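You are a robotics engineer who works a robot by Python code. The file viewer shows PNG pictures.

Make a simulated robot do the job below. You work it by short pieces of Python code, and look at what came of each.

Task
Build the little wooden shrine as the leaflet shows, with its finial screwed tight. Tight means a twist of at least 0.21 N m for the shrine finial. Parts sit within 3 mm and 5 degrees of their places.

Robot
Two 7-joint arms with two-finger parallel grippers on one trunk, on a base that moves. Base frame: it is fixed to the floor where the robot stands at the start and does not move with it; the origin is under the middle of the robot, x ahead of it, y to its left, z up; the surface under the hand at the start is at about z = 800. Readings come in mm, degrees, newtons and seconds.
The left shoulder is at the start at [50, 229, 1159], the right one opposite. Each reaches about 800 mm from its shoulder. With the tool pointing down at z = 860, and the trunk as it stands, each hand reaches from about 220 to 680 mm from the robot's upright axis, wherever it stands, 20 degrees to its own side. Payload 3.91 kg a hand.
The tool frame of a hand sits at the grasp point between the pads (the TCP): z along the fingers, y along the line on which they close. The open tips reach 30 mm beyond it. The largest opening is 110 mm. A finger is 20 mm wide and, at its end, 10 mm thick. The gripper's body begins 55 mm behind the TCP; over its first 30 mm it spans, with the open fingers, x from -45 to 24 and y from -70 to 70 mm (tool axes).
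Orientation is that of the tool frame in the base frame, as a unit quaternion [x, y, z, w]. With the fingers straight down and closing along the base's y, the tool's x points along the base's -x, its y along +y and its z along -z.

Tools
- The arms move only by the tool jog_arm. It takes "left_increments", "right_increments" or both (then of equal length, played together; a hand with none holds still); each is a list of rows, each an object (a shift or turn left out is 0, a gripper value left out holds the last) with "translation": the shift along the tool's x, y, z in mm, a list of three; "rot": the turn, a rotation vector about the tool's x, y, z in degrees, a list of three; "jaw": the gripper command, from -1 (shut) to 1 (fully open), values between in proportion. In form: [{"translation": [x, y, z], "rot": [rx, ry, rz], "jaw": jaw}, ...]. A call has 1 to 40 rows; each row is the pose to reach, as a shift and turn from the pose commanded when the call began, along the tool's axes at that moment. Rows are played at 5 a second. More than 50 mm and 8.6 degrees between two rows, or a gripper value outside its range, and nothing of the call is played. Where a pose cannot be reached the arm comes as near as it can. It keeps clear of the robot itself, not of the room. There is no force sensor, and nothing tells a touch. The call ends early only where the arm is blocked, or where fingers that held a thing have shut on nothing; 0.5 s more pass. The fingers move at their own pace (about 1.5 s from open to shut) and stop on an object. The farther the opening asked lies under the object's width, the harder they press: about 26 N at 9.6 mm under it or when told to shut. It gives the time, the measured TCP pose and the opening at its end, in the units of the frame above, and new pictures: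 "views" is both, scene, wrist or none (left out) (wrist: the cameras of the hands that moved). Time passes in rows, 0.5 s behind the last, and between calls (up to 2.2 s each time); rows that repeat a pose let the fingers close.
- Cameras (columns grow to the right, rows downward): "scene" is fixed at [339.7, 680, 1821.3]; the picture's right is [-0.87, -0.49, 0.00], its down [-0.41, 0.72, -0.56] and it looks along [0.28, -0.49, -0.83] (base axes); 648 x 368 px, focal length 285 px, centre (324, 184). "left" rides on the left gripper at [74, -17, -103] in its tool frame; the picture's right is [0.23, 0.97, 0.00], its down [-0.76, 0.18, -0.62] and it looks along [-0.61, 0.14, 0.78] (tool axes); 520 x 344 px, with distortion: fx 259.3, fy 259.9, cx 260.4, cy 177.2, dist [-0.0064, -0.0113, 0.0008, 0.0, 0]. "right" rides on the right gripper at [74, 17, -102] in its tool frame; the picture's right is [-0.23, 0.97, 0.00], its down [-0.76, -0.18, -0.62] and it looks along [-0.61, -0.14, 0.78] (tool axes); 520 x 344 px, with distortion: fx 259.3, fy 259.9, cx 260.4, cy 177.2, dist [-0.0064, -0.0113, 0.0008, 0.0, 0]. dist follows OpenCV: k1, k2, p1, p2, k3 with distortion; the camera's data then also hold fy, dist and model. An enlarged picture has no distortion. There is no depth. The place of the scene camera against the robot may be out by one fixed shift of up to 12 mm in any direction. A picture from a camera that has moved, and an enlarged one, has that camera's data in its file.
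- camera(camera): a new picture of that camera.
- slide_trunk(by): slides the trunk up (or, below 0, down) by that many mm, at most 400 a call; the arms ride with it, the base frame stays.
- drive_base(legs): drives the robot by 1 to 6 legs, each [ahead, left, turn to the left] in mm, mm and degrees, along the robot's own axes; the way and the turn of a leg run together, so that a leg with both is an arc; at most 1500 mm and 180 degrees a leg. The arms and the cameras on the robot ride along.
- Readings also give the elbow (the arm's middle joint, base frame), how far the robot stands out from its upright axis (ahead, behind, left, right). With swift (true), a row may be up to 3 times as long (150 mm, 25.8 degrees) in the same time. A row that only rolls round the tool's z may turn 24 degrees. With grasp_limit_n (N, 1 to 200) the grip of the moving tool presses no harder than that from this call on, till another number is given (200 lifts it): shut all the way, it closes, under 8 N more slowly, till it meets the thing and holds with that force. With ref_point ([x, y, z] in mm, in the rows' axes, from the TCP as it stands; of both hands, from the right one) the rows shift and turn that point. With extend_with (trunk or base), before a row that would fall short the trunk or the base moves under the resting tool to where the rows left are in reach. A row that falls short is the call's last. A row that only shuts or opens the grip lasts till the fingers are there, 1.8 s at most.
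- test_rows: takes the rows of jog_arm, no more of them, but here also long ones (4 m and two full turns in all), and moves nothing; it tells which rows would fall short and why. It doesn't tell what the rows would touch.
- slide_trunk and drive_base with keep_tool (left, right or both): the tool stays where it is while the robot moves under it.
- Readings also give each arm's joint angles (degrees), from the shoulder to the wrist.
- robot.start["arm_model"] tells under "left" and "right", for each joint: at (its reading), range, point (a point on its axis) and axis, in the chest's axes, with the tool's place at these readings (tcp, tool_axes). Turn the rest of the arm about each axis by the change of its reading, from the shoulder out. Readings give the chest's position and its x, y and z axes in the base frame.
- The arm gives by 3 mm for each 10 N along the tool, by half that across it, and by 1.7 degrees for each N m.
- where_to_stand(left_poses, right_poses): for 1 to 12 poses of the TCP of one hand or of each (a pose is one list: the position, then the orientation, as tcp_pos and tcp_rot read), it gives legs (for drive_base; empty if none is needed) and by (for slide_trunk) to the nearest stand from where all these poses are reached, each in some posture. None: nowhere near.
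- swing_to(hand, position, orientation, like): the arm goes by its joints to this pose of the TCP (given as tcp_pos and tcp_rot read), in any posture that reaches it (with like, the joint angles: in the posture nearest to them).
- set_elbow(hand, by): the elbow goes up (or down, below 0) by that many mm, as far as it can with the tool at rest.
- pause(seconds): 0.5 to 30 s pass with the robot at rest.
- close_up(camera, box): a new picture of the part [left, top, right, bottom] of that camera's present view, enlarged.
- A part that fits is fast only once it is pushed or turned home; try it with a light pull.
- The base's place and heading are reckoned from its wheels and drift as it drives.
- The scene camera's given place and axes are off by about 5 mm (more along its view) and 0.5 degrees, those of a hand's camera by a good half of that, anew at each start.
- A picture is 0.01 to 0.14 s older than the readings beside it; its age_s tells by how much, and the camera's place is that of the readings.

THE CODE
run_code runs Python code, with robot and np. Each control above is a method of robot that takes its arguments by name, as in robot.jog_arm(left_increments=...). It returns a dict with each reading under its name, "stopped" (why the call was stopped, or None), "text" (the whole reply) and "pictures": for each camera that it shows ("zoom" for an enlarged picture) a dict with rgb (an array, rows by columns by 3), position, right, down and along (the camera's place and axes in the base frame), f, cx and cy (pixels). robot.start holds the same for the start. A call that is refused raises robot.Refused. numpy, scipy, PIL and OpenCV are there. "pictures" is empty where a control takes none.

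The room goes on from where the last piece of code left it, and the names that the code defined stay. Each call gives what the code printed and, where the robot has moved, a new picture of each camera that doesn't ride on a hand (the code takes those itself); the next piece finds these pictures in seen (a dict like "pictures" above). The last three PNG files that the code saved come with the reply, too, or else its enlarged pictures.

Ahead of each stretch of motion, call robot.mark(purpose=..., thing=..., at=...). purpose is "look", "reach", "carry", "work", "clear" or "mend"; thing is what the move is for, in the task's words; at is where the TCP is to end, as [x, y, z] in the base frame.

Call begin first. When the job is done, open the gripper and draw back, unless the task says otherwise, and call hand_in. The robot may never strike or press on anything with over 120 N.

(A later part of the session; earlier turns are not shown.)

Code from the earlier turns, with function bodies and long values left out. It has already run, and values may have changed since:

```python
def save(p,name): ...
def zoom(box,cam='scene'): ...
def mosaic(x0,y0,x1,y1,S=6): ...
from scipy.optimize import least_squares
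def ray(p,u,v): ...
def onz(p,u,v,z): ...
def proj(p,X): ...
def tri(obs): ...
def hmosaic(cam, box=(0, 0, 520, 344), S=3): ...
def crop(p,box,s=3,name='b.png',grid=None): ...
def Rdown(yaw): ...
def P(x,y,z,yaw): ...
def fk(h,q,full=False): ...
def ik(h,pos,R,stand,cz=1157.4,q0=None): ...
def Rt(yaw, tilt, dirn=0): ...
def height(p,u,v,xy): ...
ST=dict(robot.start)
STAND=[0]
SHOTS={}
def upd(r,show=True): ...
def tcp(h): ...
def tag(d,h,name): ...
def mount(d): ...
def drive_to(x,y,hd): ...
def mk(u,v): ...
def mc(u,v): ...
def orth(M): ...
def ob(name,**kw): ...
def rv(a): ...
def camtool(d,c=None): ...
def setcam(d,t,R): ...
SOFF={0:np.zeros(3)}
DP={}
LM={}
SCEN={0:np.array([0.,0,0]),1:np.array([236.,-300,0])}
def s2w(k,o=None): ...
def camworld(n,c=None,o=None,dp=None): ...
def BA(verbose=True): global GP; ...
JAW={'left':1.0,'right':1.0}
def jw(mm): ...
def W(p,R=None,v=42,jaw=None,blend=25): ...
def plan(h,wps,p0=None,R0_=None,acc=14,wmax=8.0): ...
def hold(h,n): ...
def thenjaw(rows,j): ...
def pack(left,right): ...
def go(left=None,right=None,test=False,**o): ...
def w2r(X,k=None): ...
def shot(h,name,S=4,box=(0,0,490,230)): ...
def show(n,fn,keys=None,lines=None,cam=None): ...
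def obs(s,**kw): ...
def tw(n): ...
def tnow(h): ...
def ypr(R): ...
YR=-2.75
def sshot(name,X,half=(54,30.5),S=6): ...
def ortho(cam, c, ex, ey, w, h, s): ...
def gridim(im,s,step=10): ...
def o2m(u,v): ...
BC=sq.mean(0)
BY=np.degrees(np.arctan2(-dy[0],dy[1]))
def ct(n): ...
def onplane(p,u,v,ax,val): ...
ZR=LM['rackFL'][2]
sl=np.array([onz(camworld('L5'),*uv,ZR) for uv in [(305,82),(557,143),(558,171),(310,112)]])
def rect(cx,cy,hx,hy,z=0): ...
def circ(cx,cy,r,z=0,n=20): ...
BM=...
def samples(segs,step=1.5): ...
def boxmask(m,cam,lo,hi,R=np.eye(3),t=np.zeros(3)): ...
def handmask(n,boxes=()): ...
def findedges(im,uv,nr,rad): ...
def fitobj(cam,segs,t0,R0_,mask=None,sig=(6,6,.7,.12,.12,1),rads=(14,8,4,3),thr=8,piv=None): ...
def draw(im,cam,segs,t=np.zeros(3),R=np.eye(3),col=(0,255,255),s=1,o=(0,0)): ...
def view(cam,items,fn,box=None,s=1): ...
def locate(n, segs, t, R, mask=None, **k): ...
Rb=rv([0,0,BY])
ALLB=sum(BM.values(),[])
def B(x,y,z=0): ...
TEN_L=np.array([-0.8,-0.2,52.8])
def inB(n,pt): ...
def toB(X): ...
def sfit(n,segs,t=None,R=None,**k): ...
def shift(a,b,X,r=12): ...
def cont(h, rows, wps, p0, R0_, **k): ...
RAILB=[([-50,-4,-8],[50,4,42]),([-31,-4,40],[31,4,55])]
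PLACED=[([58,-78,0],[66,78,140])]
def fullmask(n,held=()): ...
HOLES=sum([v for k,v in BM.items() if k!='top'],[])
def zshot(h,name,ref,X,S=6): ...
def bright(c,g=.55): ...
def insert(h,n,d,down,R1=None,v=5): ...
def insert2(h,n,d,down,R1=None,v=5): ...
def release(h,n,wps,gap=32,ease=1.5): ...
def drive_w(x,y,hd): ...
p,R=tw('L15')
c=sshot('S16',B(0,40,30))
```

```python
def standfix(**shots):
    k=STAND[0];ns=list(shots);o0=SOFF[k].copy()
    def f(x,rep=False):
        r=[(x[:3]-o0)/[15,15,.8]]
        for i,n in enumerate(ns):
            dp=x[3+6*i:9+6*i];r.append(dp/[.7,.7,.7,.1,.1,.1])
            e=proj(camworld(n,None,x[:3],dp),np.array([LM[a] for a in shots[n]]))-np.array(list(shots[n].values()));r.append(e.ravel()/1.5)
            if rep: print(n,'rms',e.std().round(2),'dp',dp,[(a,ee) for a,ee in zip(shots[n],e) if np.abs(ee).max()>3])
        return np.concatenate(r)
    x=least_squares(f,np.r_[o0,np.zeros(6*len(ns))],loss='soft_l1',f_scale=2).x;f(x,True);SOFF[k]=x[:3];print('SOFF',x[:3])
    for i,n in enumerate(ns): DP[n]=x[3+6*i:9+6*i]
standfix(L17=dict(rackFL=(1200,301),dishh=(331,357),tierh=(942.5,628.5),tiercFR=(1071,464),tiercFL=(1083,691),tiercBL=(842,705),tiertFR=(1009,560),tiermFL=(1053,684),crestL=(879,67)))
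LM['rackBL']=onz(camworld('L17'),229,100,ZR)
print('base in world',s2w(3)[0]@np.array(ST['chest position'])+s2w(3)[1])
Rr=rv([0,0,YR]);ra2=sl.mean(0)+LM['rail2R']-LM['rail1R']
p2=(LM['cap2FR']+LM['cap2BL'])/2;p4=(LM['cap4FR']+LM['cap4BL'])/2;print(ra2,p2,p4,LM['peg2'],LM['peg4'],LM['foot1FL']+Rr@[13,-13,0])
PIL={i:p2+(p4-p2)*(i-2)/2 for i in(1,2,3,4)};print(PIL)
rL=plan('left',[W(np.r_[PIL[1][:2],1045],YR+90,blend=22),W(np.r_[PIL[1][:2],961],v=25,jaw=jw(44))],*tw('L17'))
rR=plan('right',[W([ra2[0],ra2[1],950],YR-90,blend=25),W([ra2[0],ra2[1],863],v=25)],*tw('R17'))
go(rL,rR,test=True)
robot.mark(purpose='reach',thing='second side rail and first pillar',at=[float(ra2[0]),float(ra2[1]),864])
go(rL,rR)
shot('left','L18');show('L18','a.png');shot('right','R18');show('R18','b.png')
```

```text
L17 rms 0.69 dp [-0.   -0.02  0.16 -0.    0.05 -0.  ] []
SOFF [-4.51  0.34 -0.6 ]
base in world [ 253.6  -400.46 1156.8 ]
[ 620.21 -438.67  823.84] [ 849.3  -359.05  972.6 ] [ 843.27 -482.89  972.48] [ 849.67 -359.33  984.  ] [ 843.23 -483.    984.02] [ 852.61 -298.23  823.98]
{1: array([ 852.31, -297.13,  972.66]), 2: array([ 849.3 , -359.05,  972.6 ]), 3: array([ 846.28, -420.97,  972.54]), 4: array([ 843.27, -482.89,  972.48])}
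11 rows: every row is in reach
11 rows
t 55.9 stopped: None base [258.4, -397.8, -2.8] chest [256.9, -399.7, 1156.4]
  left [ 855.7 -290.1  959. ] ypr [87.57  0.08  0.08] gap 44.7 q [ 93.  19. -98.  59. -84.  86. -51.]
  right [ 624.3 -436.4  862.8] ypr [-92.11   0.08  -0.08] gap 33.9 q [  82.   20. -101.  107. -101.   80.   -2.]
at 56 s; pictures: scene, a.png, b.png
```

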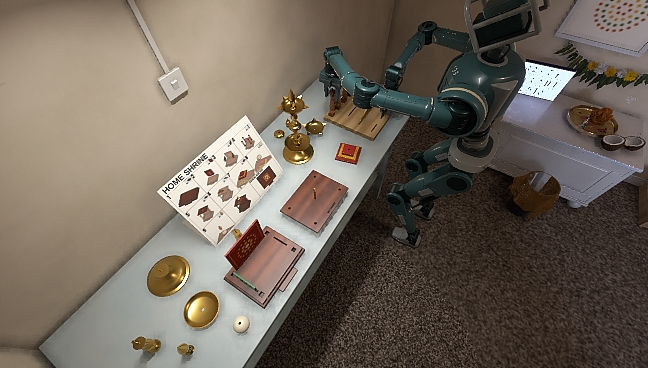

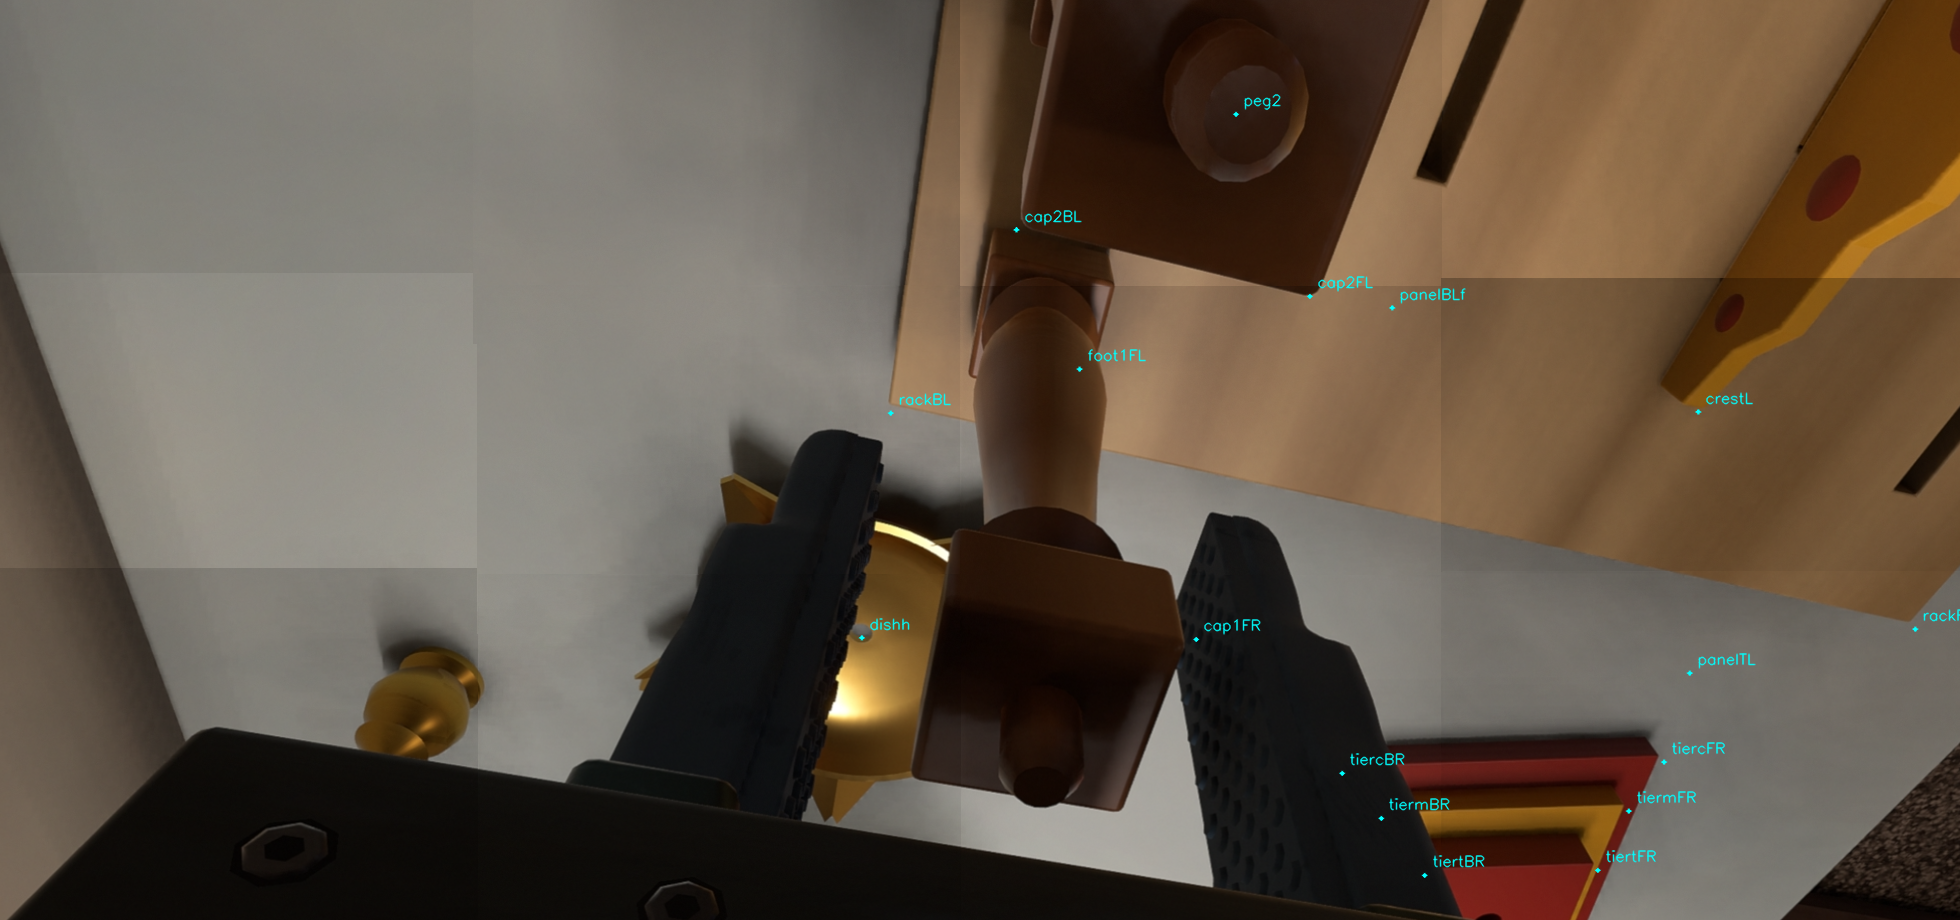

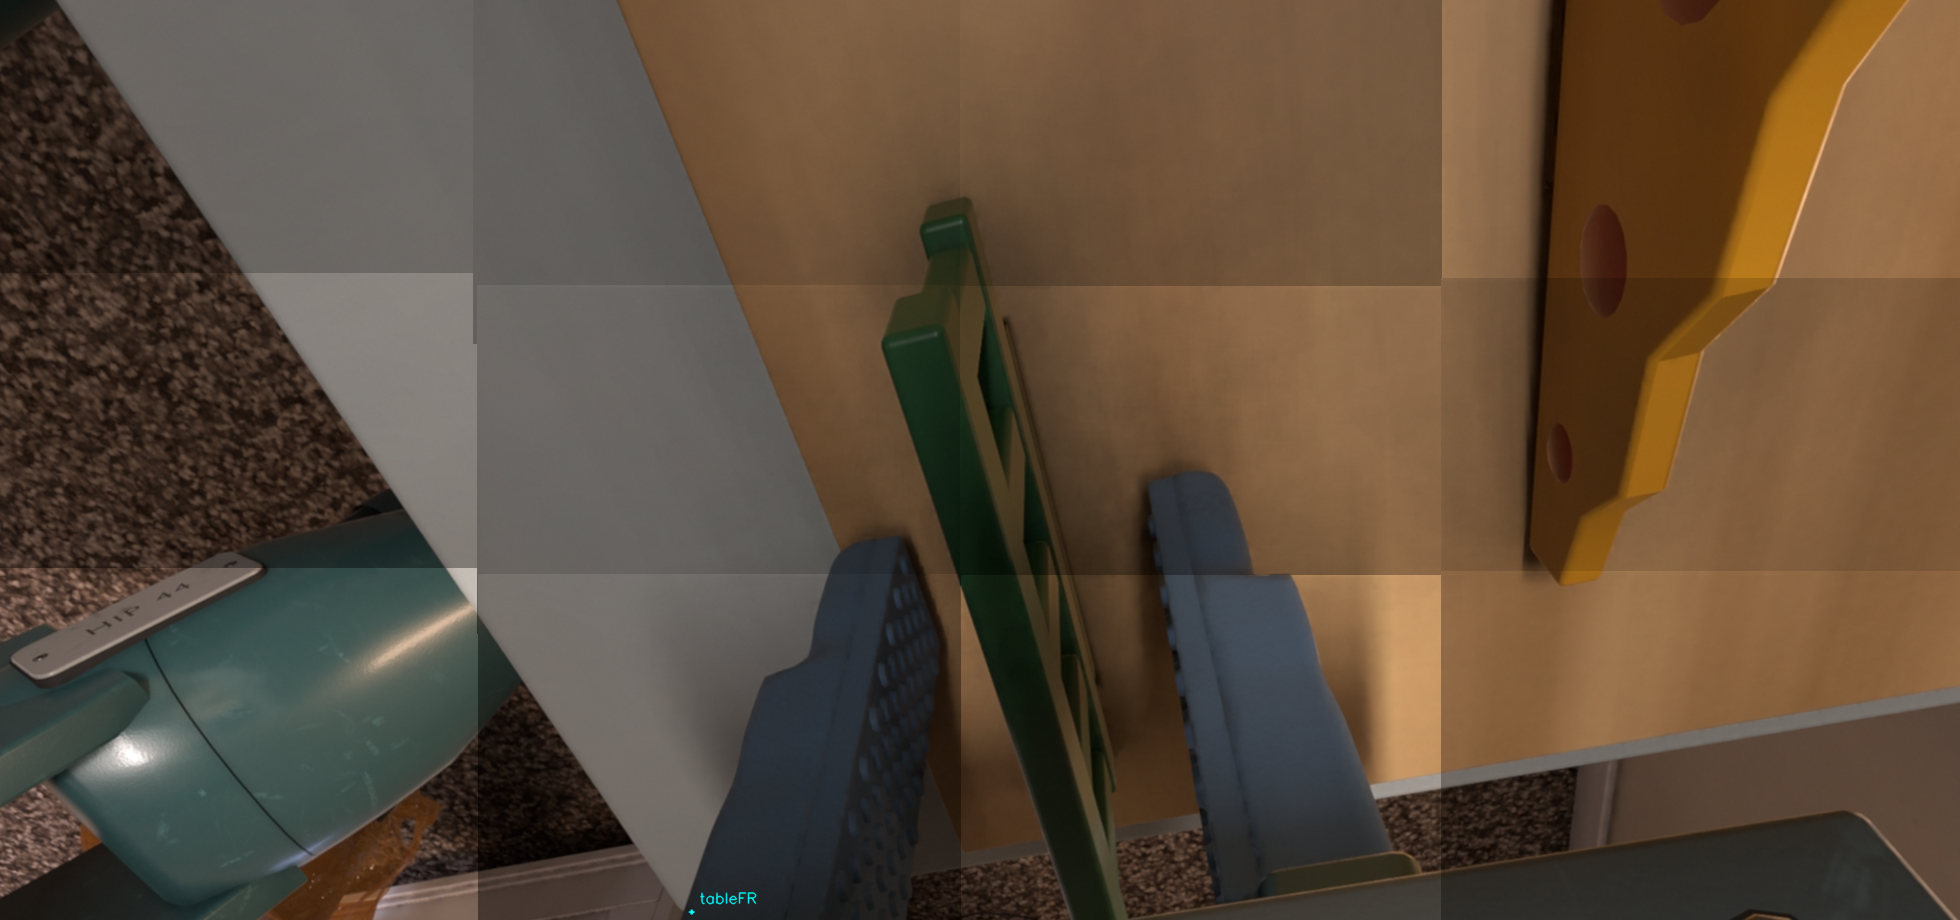

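```python
standfix(L17=dict(rackFL=(1200,301),dishh=(331,357),tierh=(942.5,628.5),tiercFR=(1071,464),tiercFL=(1083,691),tiercBL=(842,705),tiertFR=(1009,560),tiermFL=(1053,684),crestL=(879,67)),
 L18=dict(rackFL=(1909,622),rackBL=(889,404),dishh=(861,632.5),tiercFR=(1658,756),tiermFR=(1623,805),tiertFR=(1593,864),peg2=(1249,115),crestL=(1692,405)))
print(tw('L18')[0],tw('R18')[0])
zr=tw('R18')[0][2]-ZR;print([onz(ct('R18'),*uv,zr) for uv in[(1008,316),(1102,683)]])
zl=tw('L18')[0][2];print('peg',onz(ct('L18'),1042,787,zl-984),'cap',[onz(ct('L18'),*uv,zl-972.6) for uv in[(910,776),(1122,812),(1186,646)]],'foot',[onz(ct('L18'),*uv,zl-ZR) for uv in[(993,228),(1109,252)]])
```

```text
L17 rms 0.69 dp [-0.22  0.04  0.2   0.    0.07 -0.04] []
L18 rms 1.42 dp [ 0.22 -0.05  1.    0.21  0.34  0.05] [('rackBL', array([1.17, 4.06]))]
SOFF [-3.86 -0.45 -0.51]
[ 853.12 -295.91  960.  ] [ 620.2 -440.1  862.8]
[array([32.79,  3.75, 38.81]), array([-29.44,   4.06,  38.81])]
peg [  1.06   0.81 -24.  ] cap [array([-10.91, -12.24, -12.6 ]), array([-10.91,  13.5 , -12.6 ]), array([ 14.01,  13.47, -12.6 ])] foot [array([ 14.13, -12.9 , 136.01]), array([ 15.07,  12.67, 136.01])]
at 56 s; pictures: none, as the robot has not moved
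```

```python
def grip(h,n,wps,dy=0.,j=-1.):
    p,R=tw(n);rows=[dict(translation=[0.,float(dy),0],rot=[0.,0,0],jaw=JAW[h])] if abs(dy)>.2 else []
    rows=rows+[dict(translation=[0.,float(dy) if rows else 0.,0],rot=[0.,0,0],jaw=j)]*2
    return cont(h,rows,wps,p,R) if wps else rows
def rob(a,l,z):
    R_,t_=s2w(STAND[0]);bx,by,bh=ST['robot x, y, heading'];return R_@(np.array([bx,by,0])+rv([0,0,bh])@[a,l,z])+t_
pl,_=tw('L18');pr_,_=tw('R18')
rL=grip('left','L18',[W(pl+[0,0,24],v=14,blend=0),W(pl+[0,0,85],blend=30),W(rob(385,165,1110))],.6)
rR=grip('right','R18',[W(pr_+[0,0,20],v=14,blend=0),W(pr_+[0,0,75],blend=25),W(rob(385,-150,1030),YR)],.4)
robot.mark(purpose='carry',thing='second side rail and first pillar',at=[687,401,875])
go(rL,rR)
if 3<ST['right_finger_gap']<7 and 21<ST['left_finger_gap']<28:
    drive_w(250,495,-2.6)
shot('left','L19');show('L19','a.png');shot('right','R19');show('R19','b.png')
```

```text
20 rows
t 60.6 stopped: None base [258.4, -397.8, -2.8] chest [257.0, -399.7, 1156.8]
  left [ 650. -252. 1109.] ypr [87.57  0.08  0.08] gap 25.2 q [114.  45. -91. 113. -68.  98. -21.]
  right [ 635.8 -565.  1030. ] ypr [-2.06 -0.23  0.  ] gap 5.3 q [  97.   44.  -85.  118.  -82.   96. -106.]
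t 68.7 stopped: None base [233.4, 480.2, -1.0] chest [235.4, 477.3, 1156.6]
  left [ 623.6  636.7 1108.1] ypr [89.19  0.    0.16] gap 25.2 q [114.  45. -91. 113. -68.  98. -21.]
  right [ 618.6  321.2 1030.6] ypr [-0.92 -0.23  0.12] gap 5.3 q [  97.   44.  -85.  118.  -82.   96. -106.]
at 69 s; pictures: scene, a.png, b.png
```

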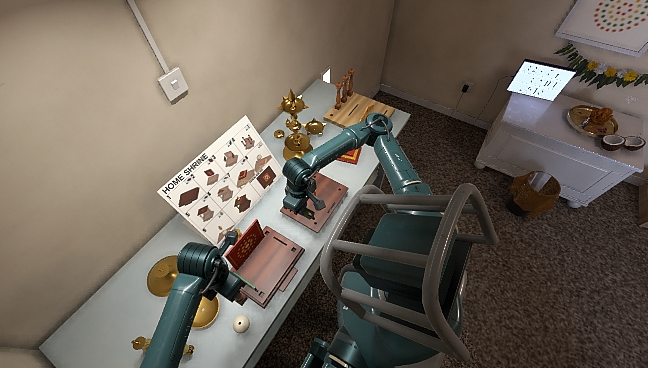

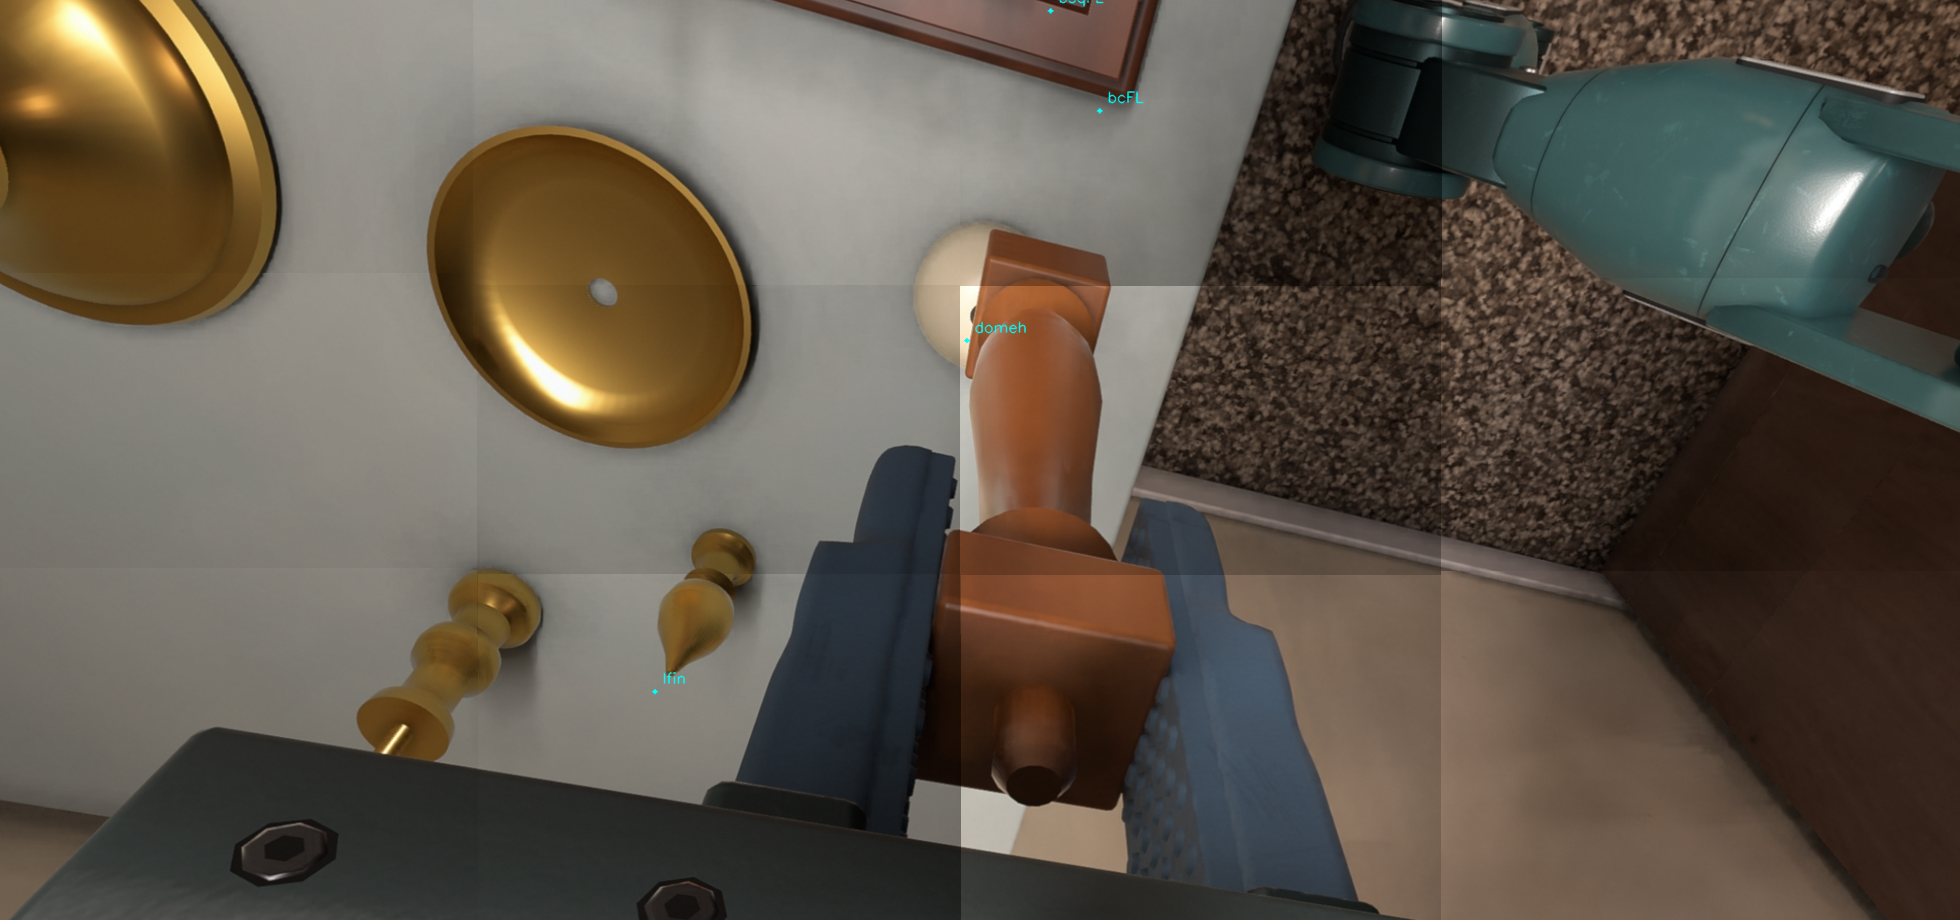

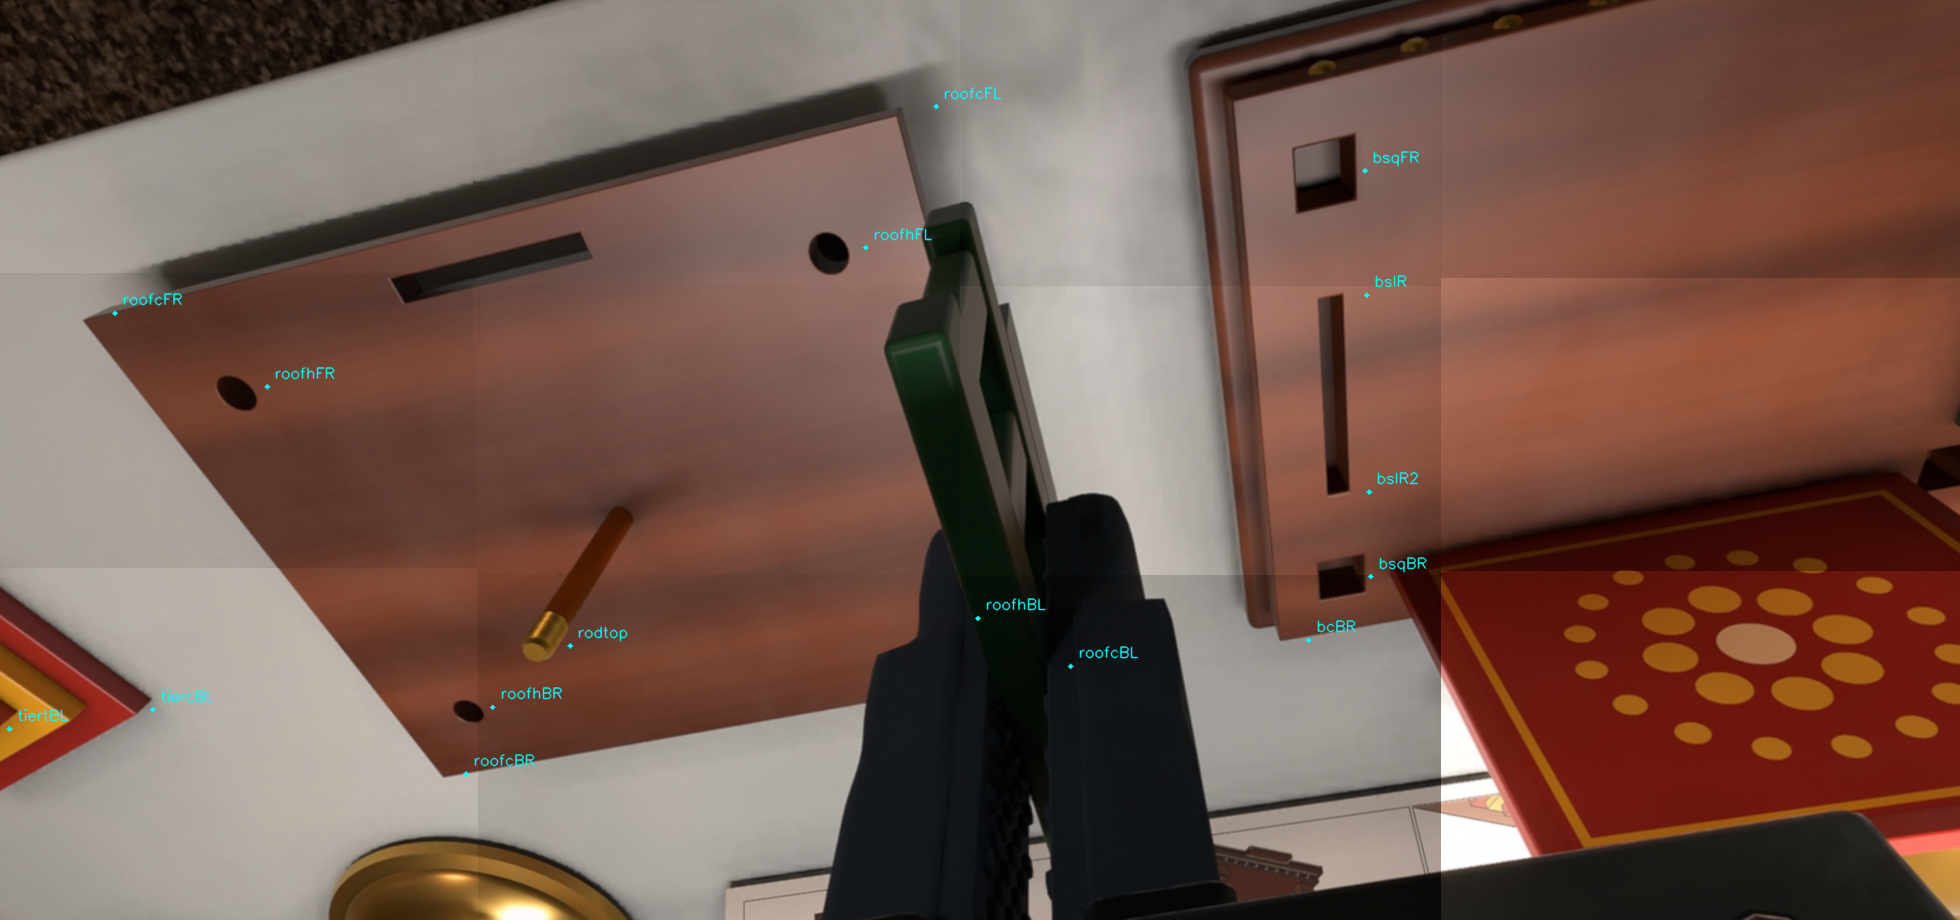

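```python
standfix(R19=dict(roofcFR=(83,320),roofhFR=(236.5,393),roofhFL=(828.5,253.5),roofcFL=(896,116),roofhBR=(468.5,711),roofcBR=(444,777),rodtop=(537,650),bsqFR=(1325.5,174),bslR=(1330.5,296),bslR2=(1338.5,493.5),bsqBR=(1341,577),bcBR=(1281,641)),
 L19=dict(bcFL=(1121,80),lfin=(670,673)))
e=[onz(ct('R19'),*uv,zr+12) for uv in[(1008.5,302.5),(1058,500)]];print(e)
TEN=np.array([e[0][0]-30,(e[0][1]+e[1][1])/2-3,zr+12]);print(TEN)
Rg=Rdown(BY);tgt=B(0,-92,5)-Rg.apply(TEN)
robot.mark(purpose='carry',thing='second side rail',at=[float(x) for x in tgt-[0,0,17]])
go(None,plan('right',[W(tgt+[-3,0,70],Rg,blend=25),W(tgt,v=20)],*tw('R19')))
PLACED.append(([-48,88,0],[48,96,49]))
shot('right','R20')
TIGHT=(6,6,.7,.1,.1,.15)
F=locate('R20',HOLES,BC,Rb,fullmask('R20',RAILB),rads=(20,10,5,3),sig=TIGHT);view(camworld('R20'),[(ALLB,BC,Rb)],'a.png')
print('tenon',inB('R20',TEN),inB('R20',TEN+[30,0,0]),inB('R20',TEN-[30,0,0]))
c=zshot('right','Z20','R20',B(-25,-88,0));view(bright(c),[(BM['sR'],BC,Rb)],'b.png',s=3)
```

```text
R19 rms 1.13 dp [-0.63  0.13  0.07  0.03 -0.01  0.05] [('roofcFL', array([ 0.27, -4.51]))]
L19 rms 0.89 dp [ 0.64 -0.11  0.44  0.02 -0.08  0.01] []
SOFF [ 7.2  11.14 -0.8 ]
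[array([30.87,  3.07, 50.81]), array([-0.81,  3.13, 50.81])]
[ 0.87  0.1  50.81]
9 rows
t 70.9 stopped: None base [233.4, 480.1, -1.0] chest [234.7, 478.2, 1156.7]
  left [ 623.9  636.3 1108.6] ypr [89.19  0.    0.16] gap 25.2 q [114.  45. -91. 113. -68.  98. -21.]
  right [682.8 396.5 890.2] ypr [-1.95  0.11 -0.12] gap 5.3 q [  83.   26.  -95.   96.  -97.   83. -108.]
 fit n 26 med|e| 0.45 inl 1.0 x [ 0.5   0.14  0.33 -0.    0.01  0.  ]
 tool [688.07 401.39 889.87] [-2.75  0.11 -0.11] DP [-0.51 -0.15 -0.33  0.   -0.01 -0.  ]
tenon [ -0.17 -91.69   3.07] [-30.17 -91.64   3.12] [ 29.83 -91.74   3.01]
at 71 s; pictures: scene, a.png, b.png
```

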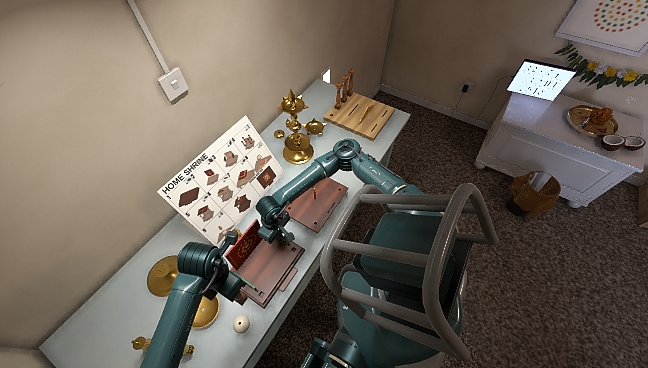

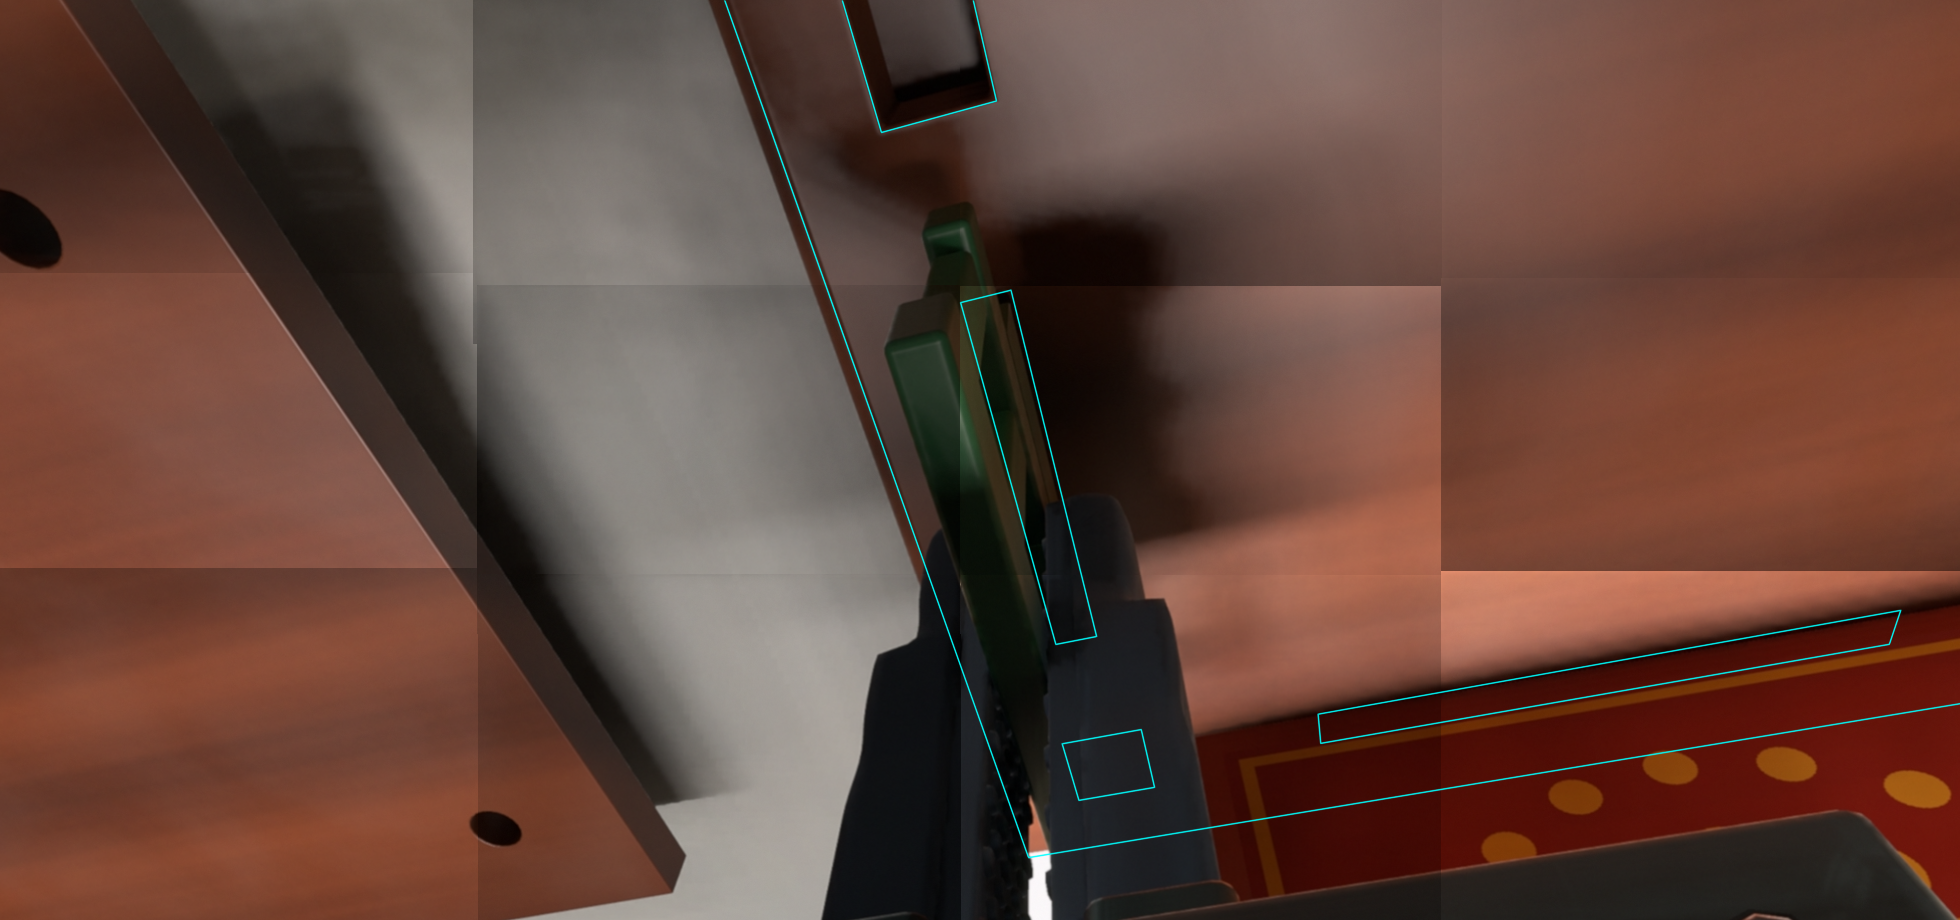

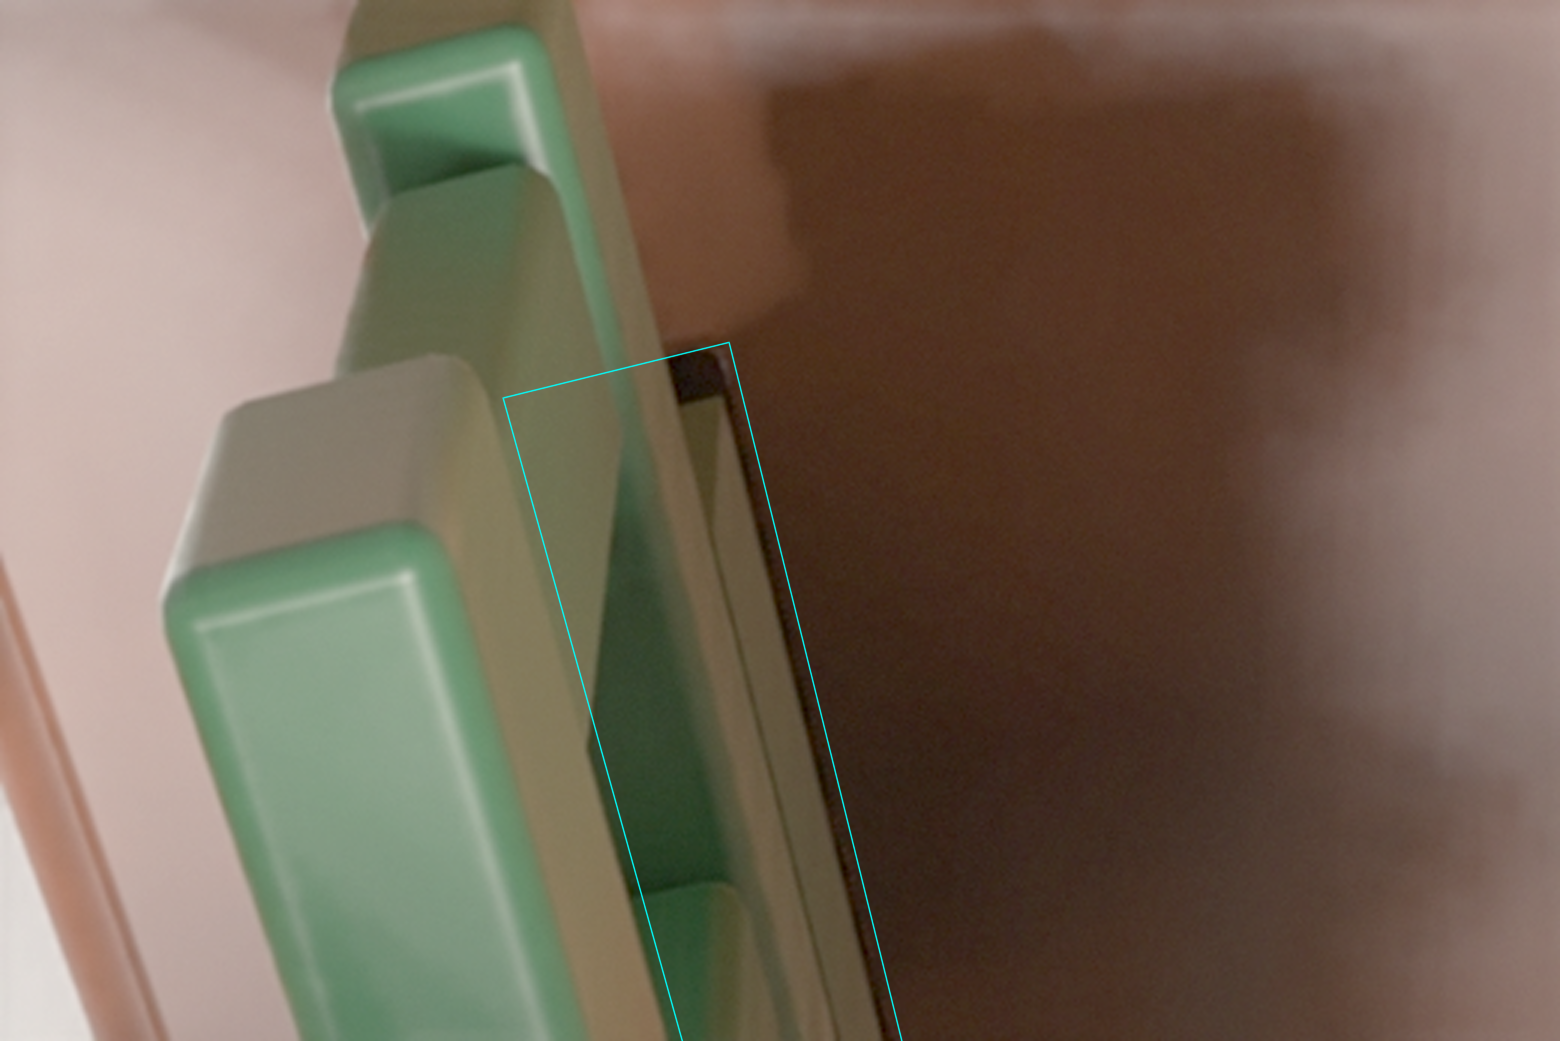

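```python
robot.mark(purpose='work',thing='second side rail',at=[688,401,875])
go(None,insert2('right','R20',[-0.1,-0.45,-1.0],2.1+12+3.5))
shot('right','R21');DP['R21']=DP['R20'].copy()
F=locate('R21',HOLES,BC,Rb,fullmask('R21',RAILB),rads=(20,10,4,3),sig=TIGHT);print('tenon',inB('R21',TEN))
c=zshot('right','Z21','R21',B(-35,-88,0));view(bright(c),[],'a.png',s=1.5)
def boxedges(hx,hy,z0,z1):
    return rect(0,0,hx,hy,z0)+rect(0,0,hx,hy,z1)+[(np.array([a,b,z0],float),np.array([a,b,z1],float)) for a in(-hx,hx) for b in(-hy,hy)]
p,R=tw('L19');zshot('left','Z19','L19',p+R.apply([0,0,130]))
view(ct('Z19'),[(boxedges(13,13,0,-18),np.array([1.4,-0.5,136]))],'b.png',s=3)
c=sshot('S21',p-[0,0,130]);view(c,[],'c.png',s=2)
```

```text
7 rows
t 72.5 stopped: None base [233.4, 480.1, -1.0] chest [234.4, 478.3, 1156.8]
  left [ 623.6  636.4 1108.8] ypr [89.19  0.    0.16] gap 25.2 q [114.  45. -91. 113. -68.  98. -21.]
  right [682.7 396.2 875. ] ypr [-1.95  0.11 -0.12] gap 5.3 q [  81.   26.  -95.   96.  -99.   82. -108.]
 fit n 28 med|e| 0.4 inl 0.71 x [ 0.2   0.33  0.42 -0.    0.01  0.  ]
 tool [687.76 400.76 874.25] [-2.75  0.1  -0.11] DP [-0.71 -0.49 -0.75  0.   -0.02 -0.  ]
tenon [ -0.44 -92.33 -12.55]
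at 73 s; pictures: scene, a.png, b.png, c.png
```

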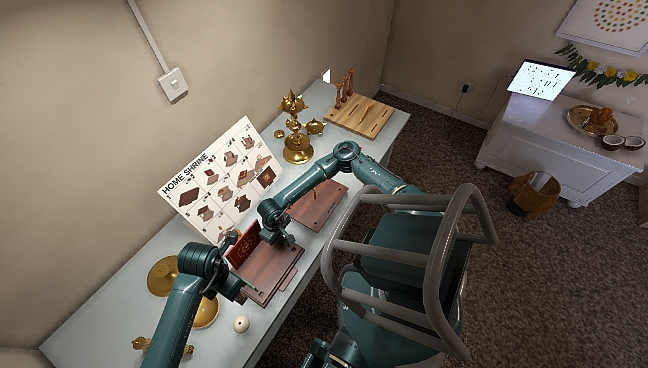

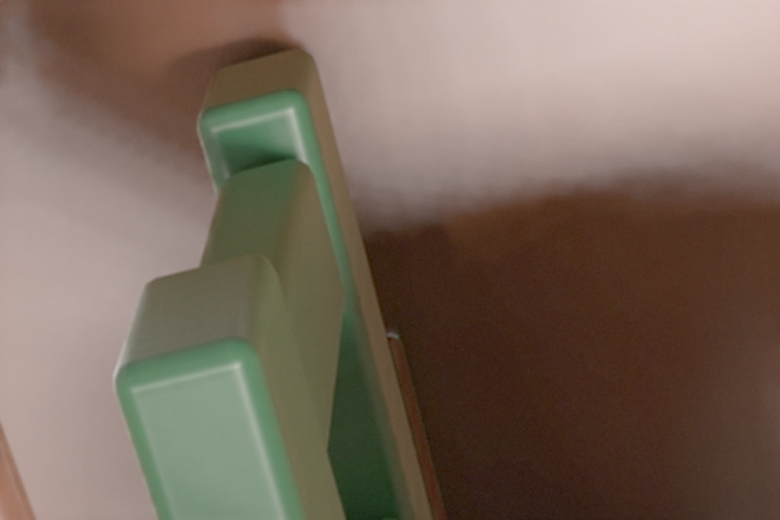

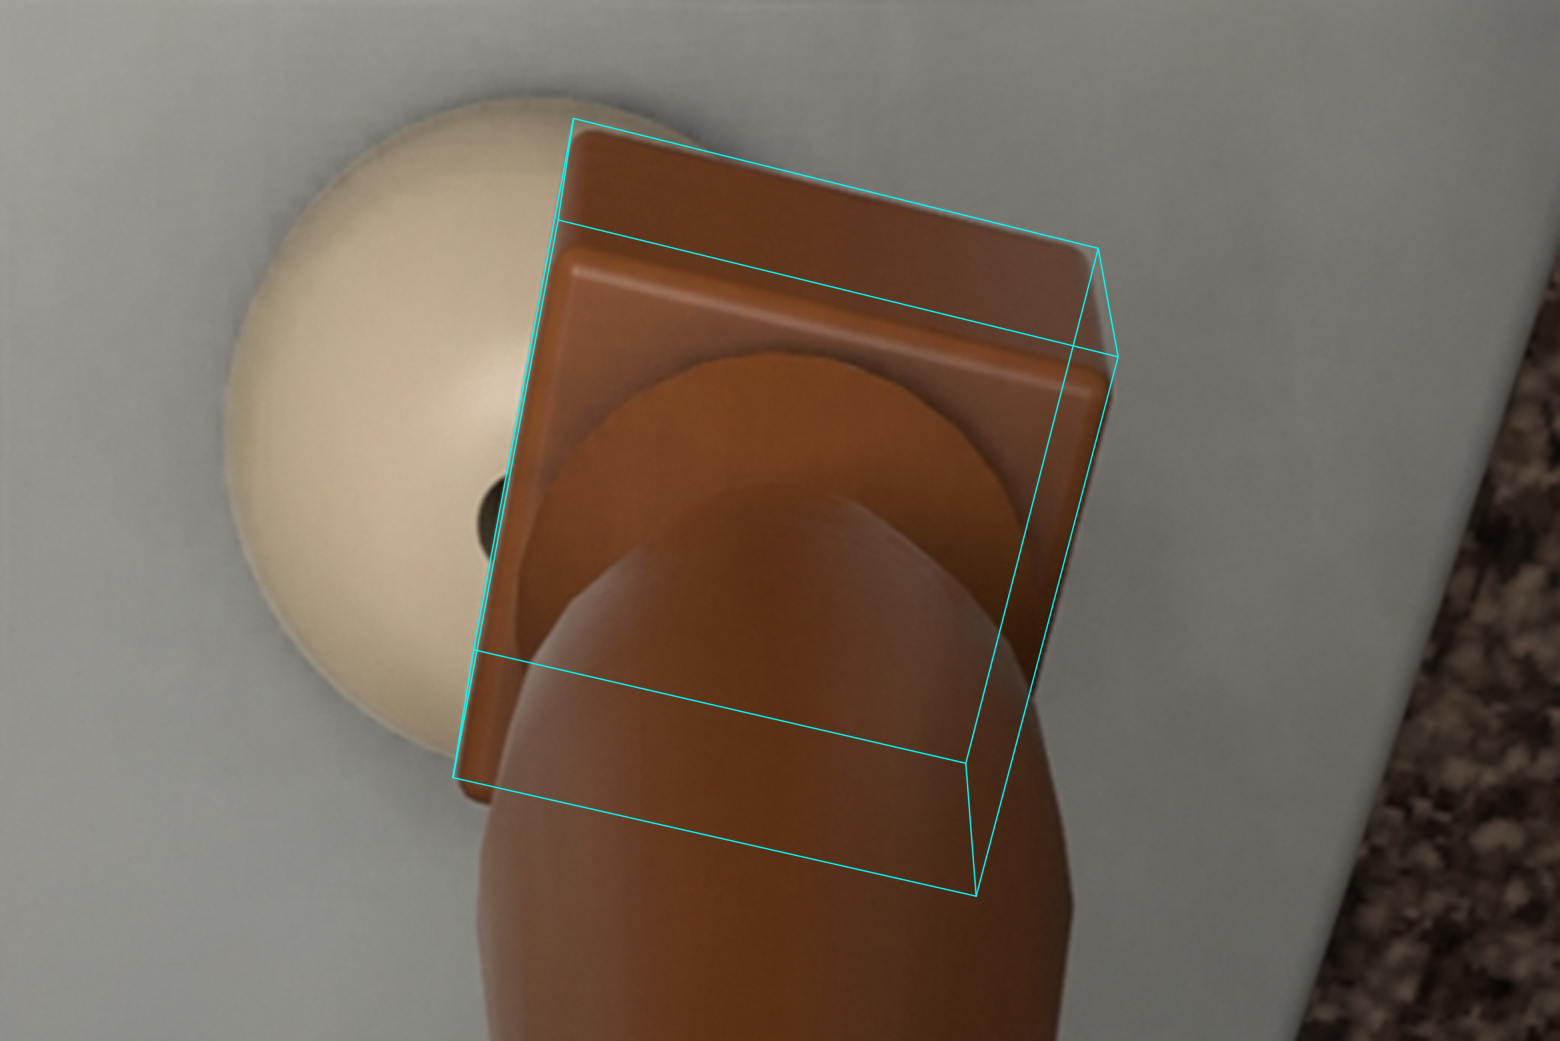

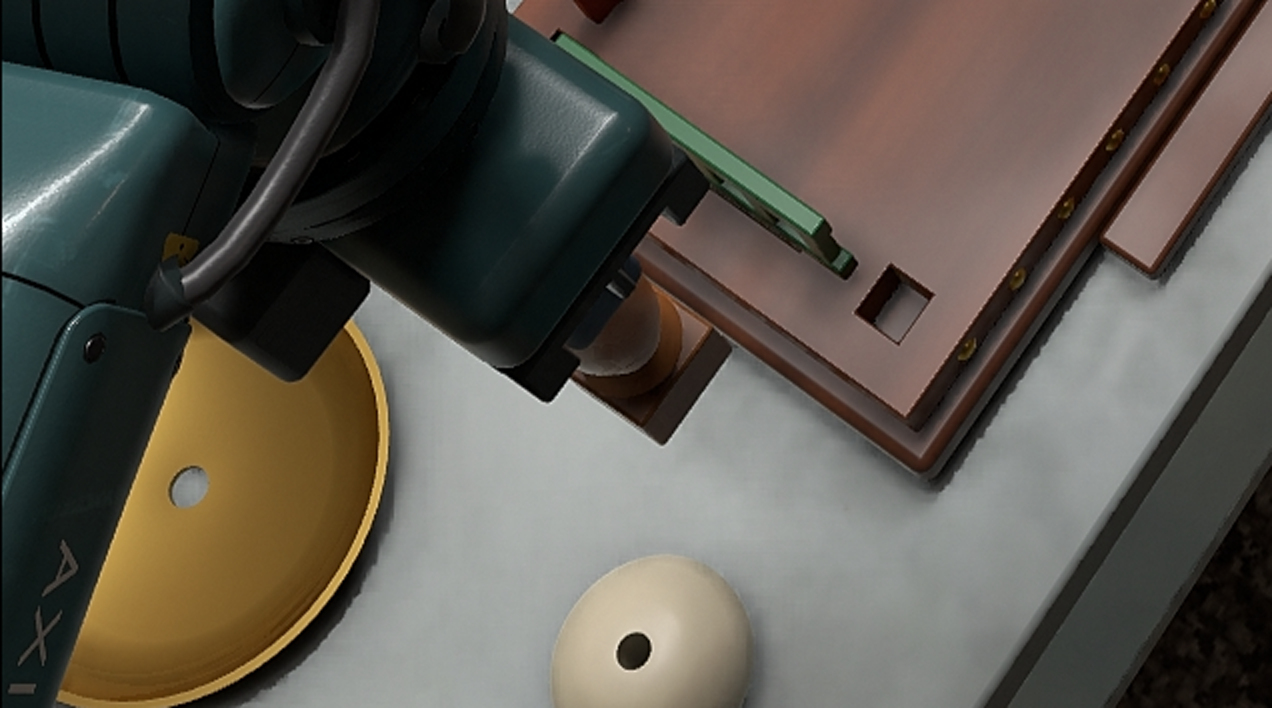

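```python
PLACED.append(([-48,-96,0],[48,-88,49]))
FOOT=np.array([1.3,-0.5,136.]);TIP=FOOT+[0,-0.05,14]
p,R=tw('R21')
rR=release('right','R21',[W(p+[-4,0,87],v=35,blend=20),W(rob(385,-160,1060),YR-90,jaw=jw(50))])
Rg=Rdown(BY+90);tgt=B(62+2.0,92+1.5,22)-Rg.apply(FOOT)
rL=hold('left',7)+plan('left',[W(tgt+Rb@[8,22,70],Rg,blend=25),W(tgt+Rb@[3,5,32],v=25,blend=12),W(tgt,v=16)],*tw('L19'))
robot.mark(purpose='carry',thing='first pillar (second rail let go)',at=[float(x) for x in tgt-[2,1.5,22]])
go(rL,rR)
PILB=[([-14,-14,-14],[16,14,137])]
shot('left','L22')
F=locate('L22',ALLB,BC,Rb,fullmask('L22',PILB),rads=(12,8,4,3),sig=TIGHT);view(camworld('L22'),[(ALLB,BC,Rb),(rect(62.4,0,3,76.5,139)+rect(-.5,92,47.5,3,48),BC,Rb)],'a.png')
print('tenon',inB('L22',TIP))
c=zshot('left','Z22','L22',B(70,100,0));p,R=tw('L22');view(bright(c),[(ALLB,BC,Rb),(boxedges(13,13,0,-22),p+R.apply(FOOT),R.as_matrix())],'b.png',s=3)
```

```text
19 rows
t 77.0 stopped: None base [233.4, 480.1, -1.0] chest [234.8, 478.3, 1156.9]
  left [752.2 580.2 994. ] ypr [88.22 -0.   -0.16] gap 25.2 q [ 99.  27. -98.  84. -82.  86. -34.]
  right [ 615.7  311.2 1057.8] ypr [-91.46  -0.08   0.41] gap 48.3 q [102.  46. -86. 117. -77.  98. -17.]
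 fit n 112 med|e| 0.28 inl 0.89 x [ 1.22  2.21 -1.32  0.03 -0.07  0.05]
 tool [759.51 582.12 995.33] [87.37  0.03 -0.09] DP [-1.   -2.14  1.33 -0.03  0.07 -0.05]
tenon [64.6  90.77  9.34]
at 77 s; pictures: scene, a.png, b.png
```

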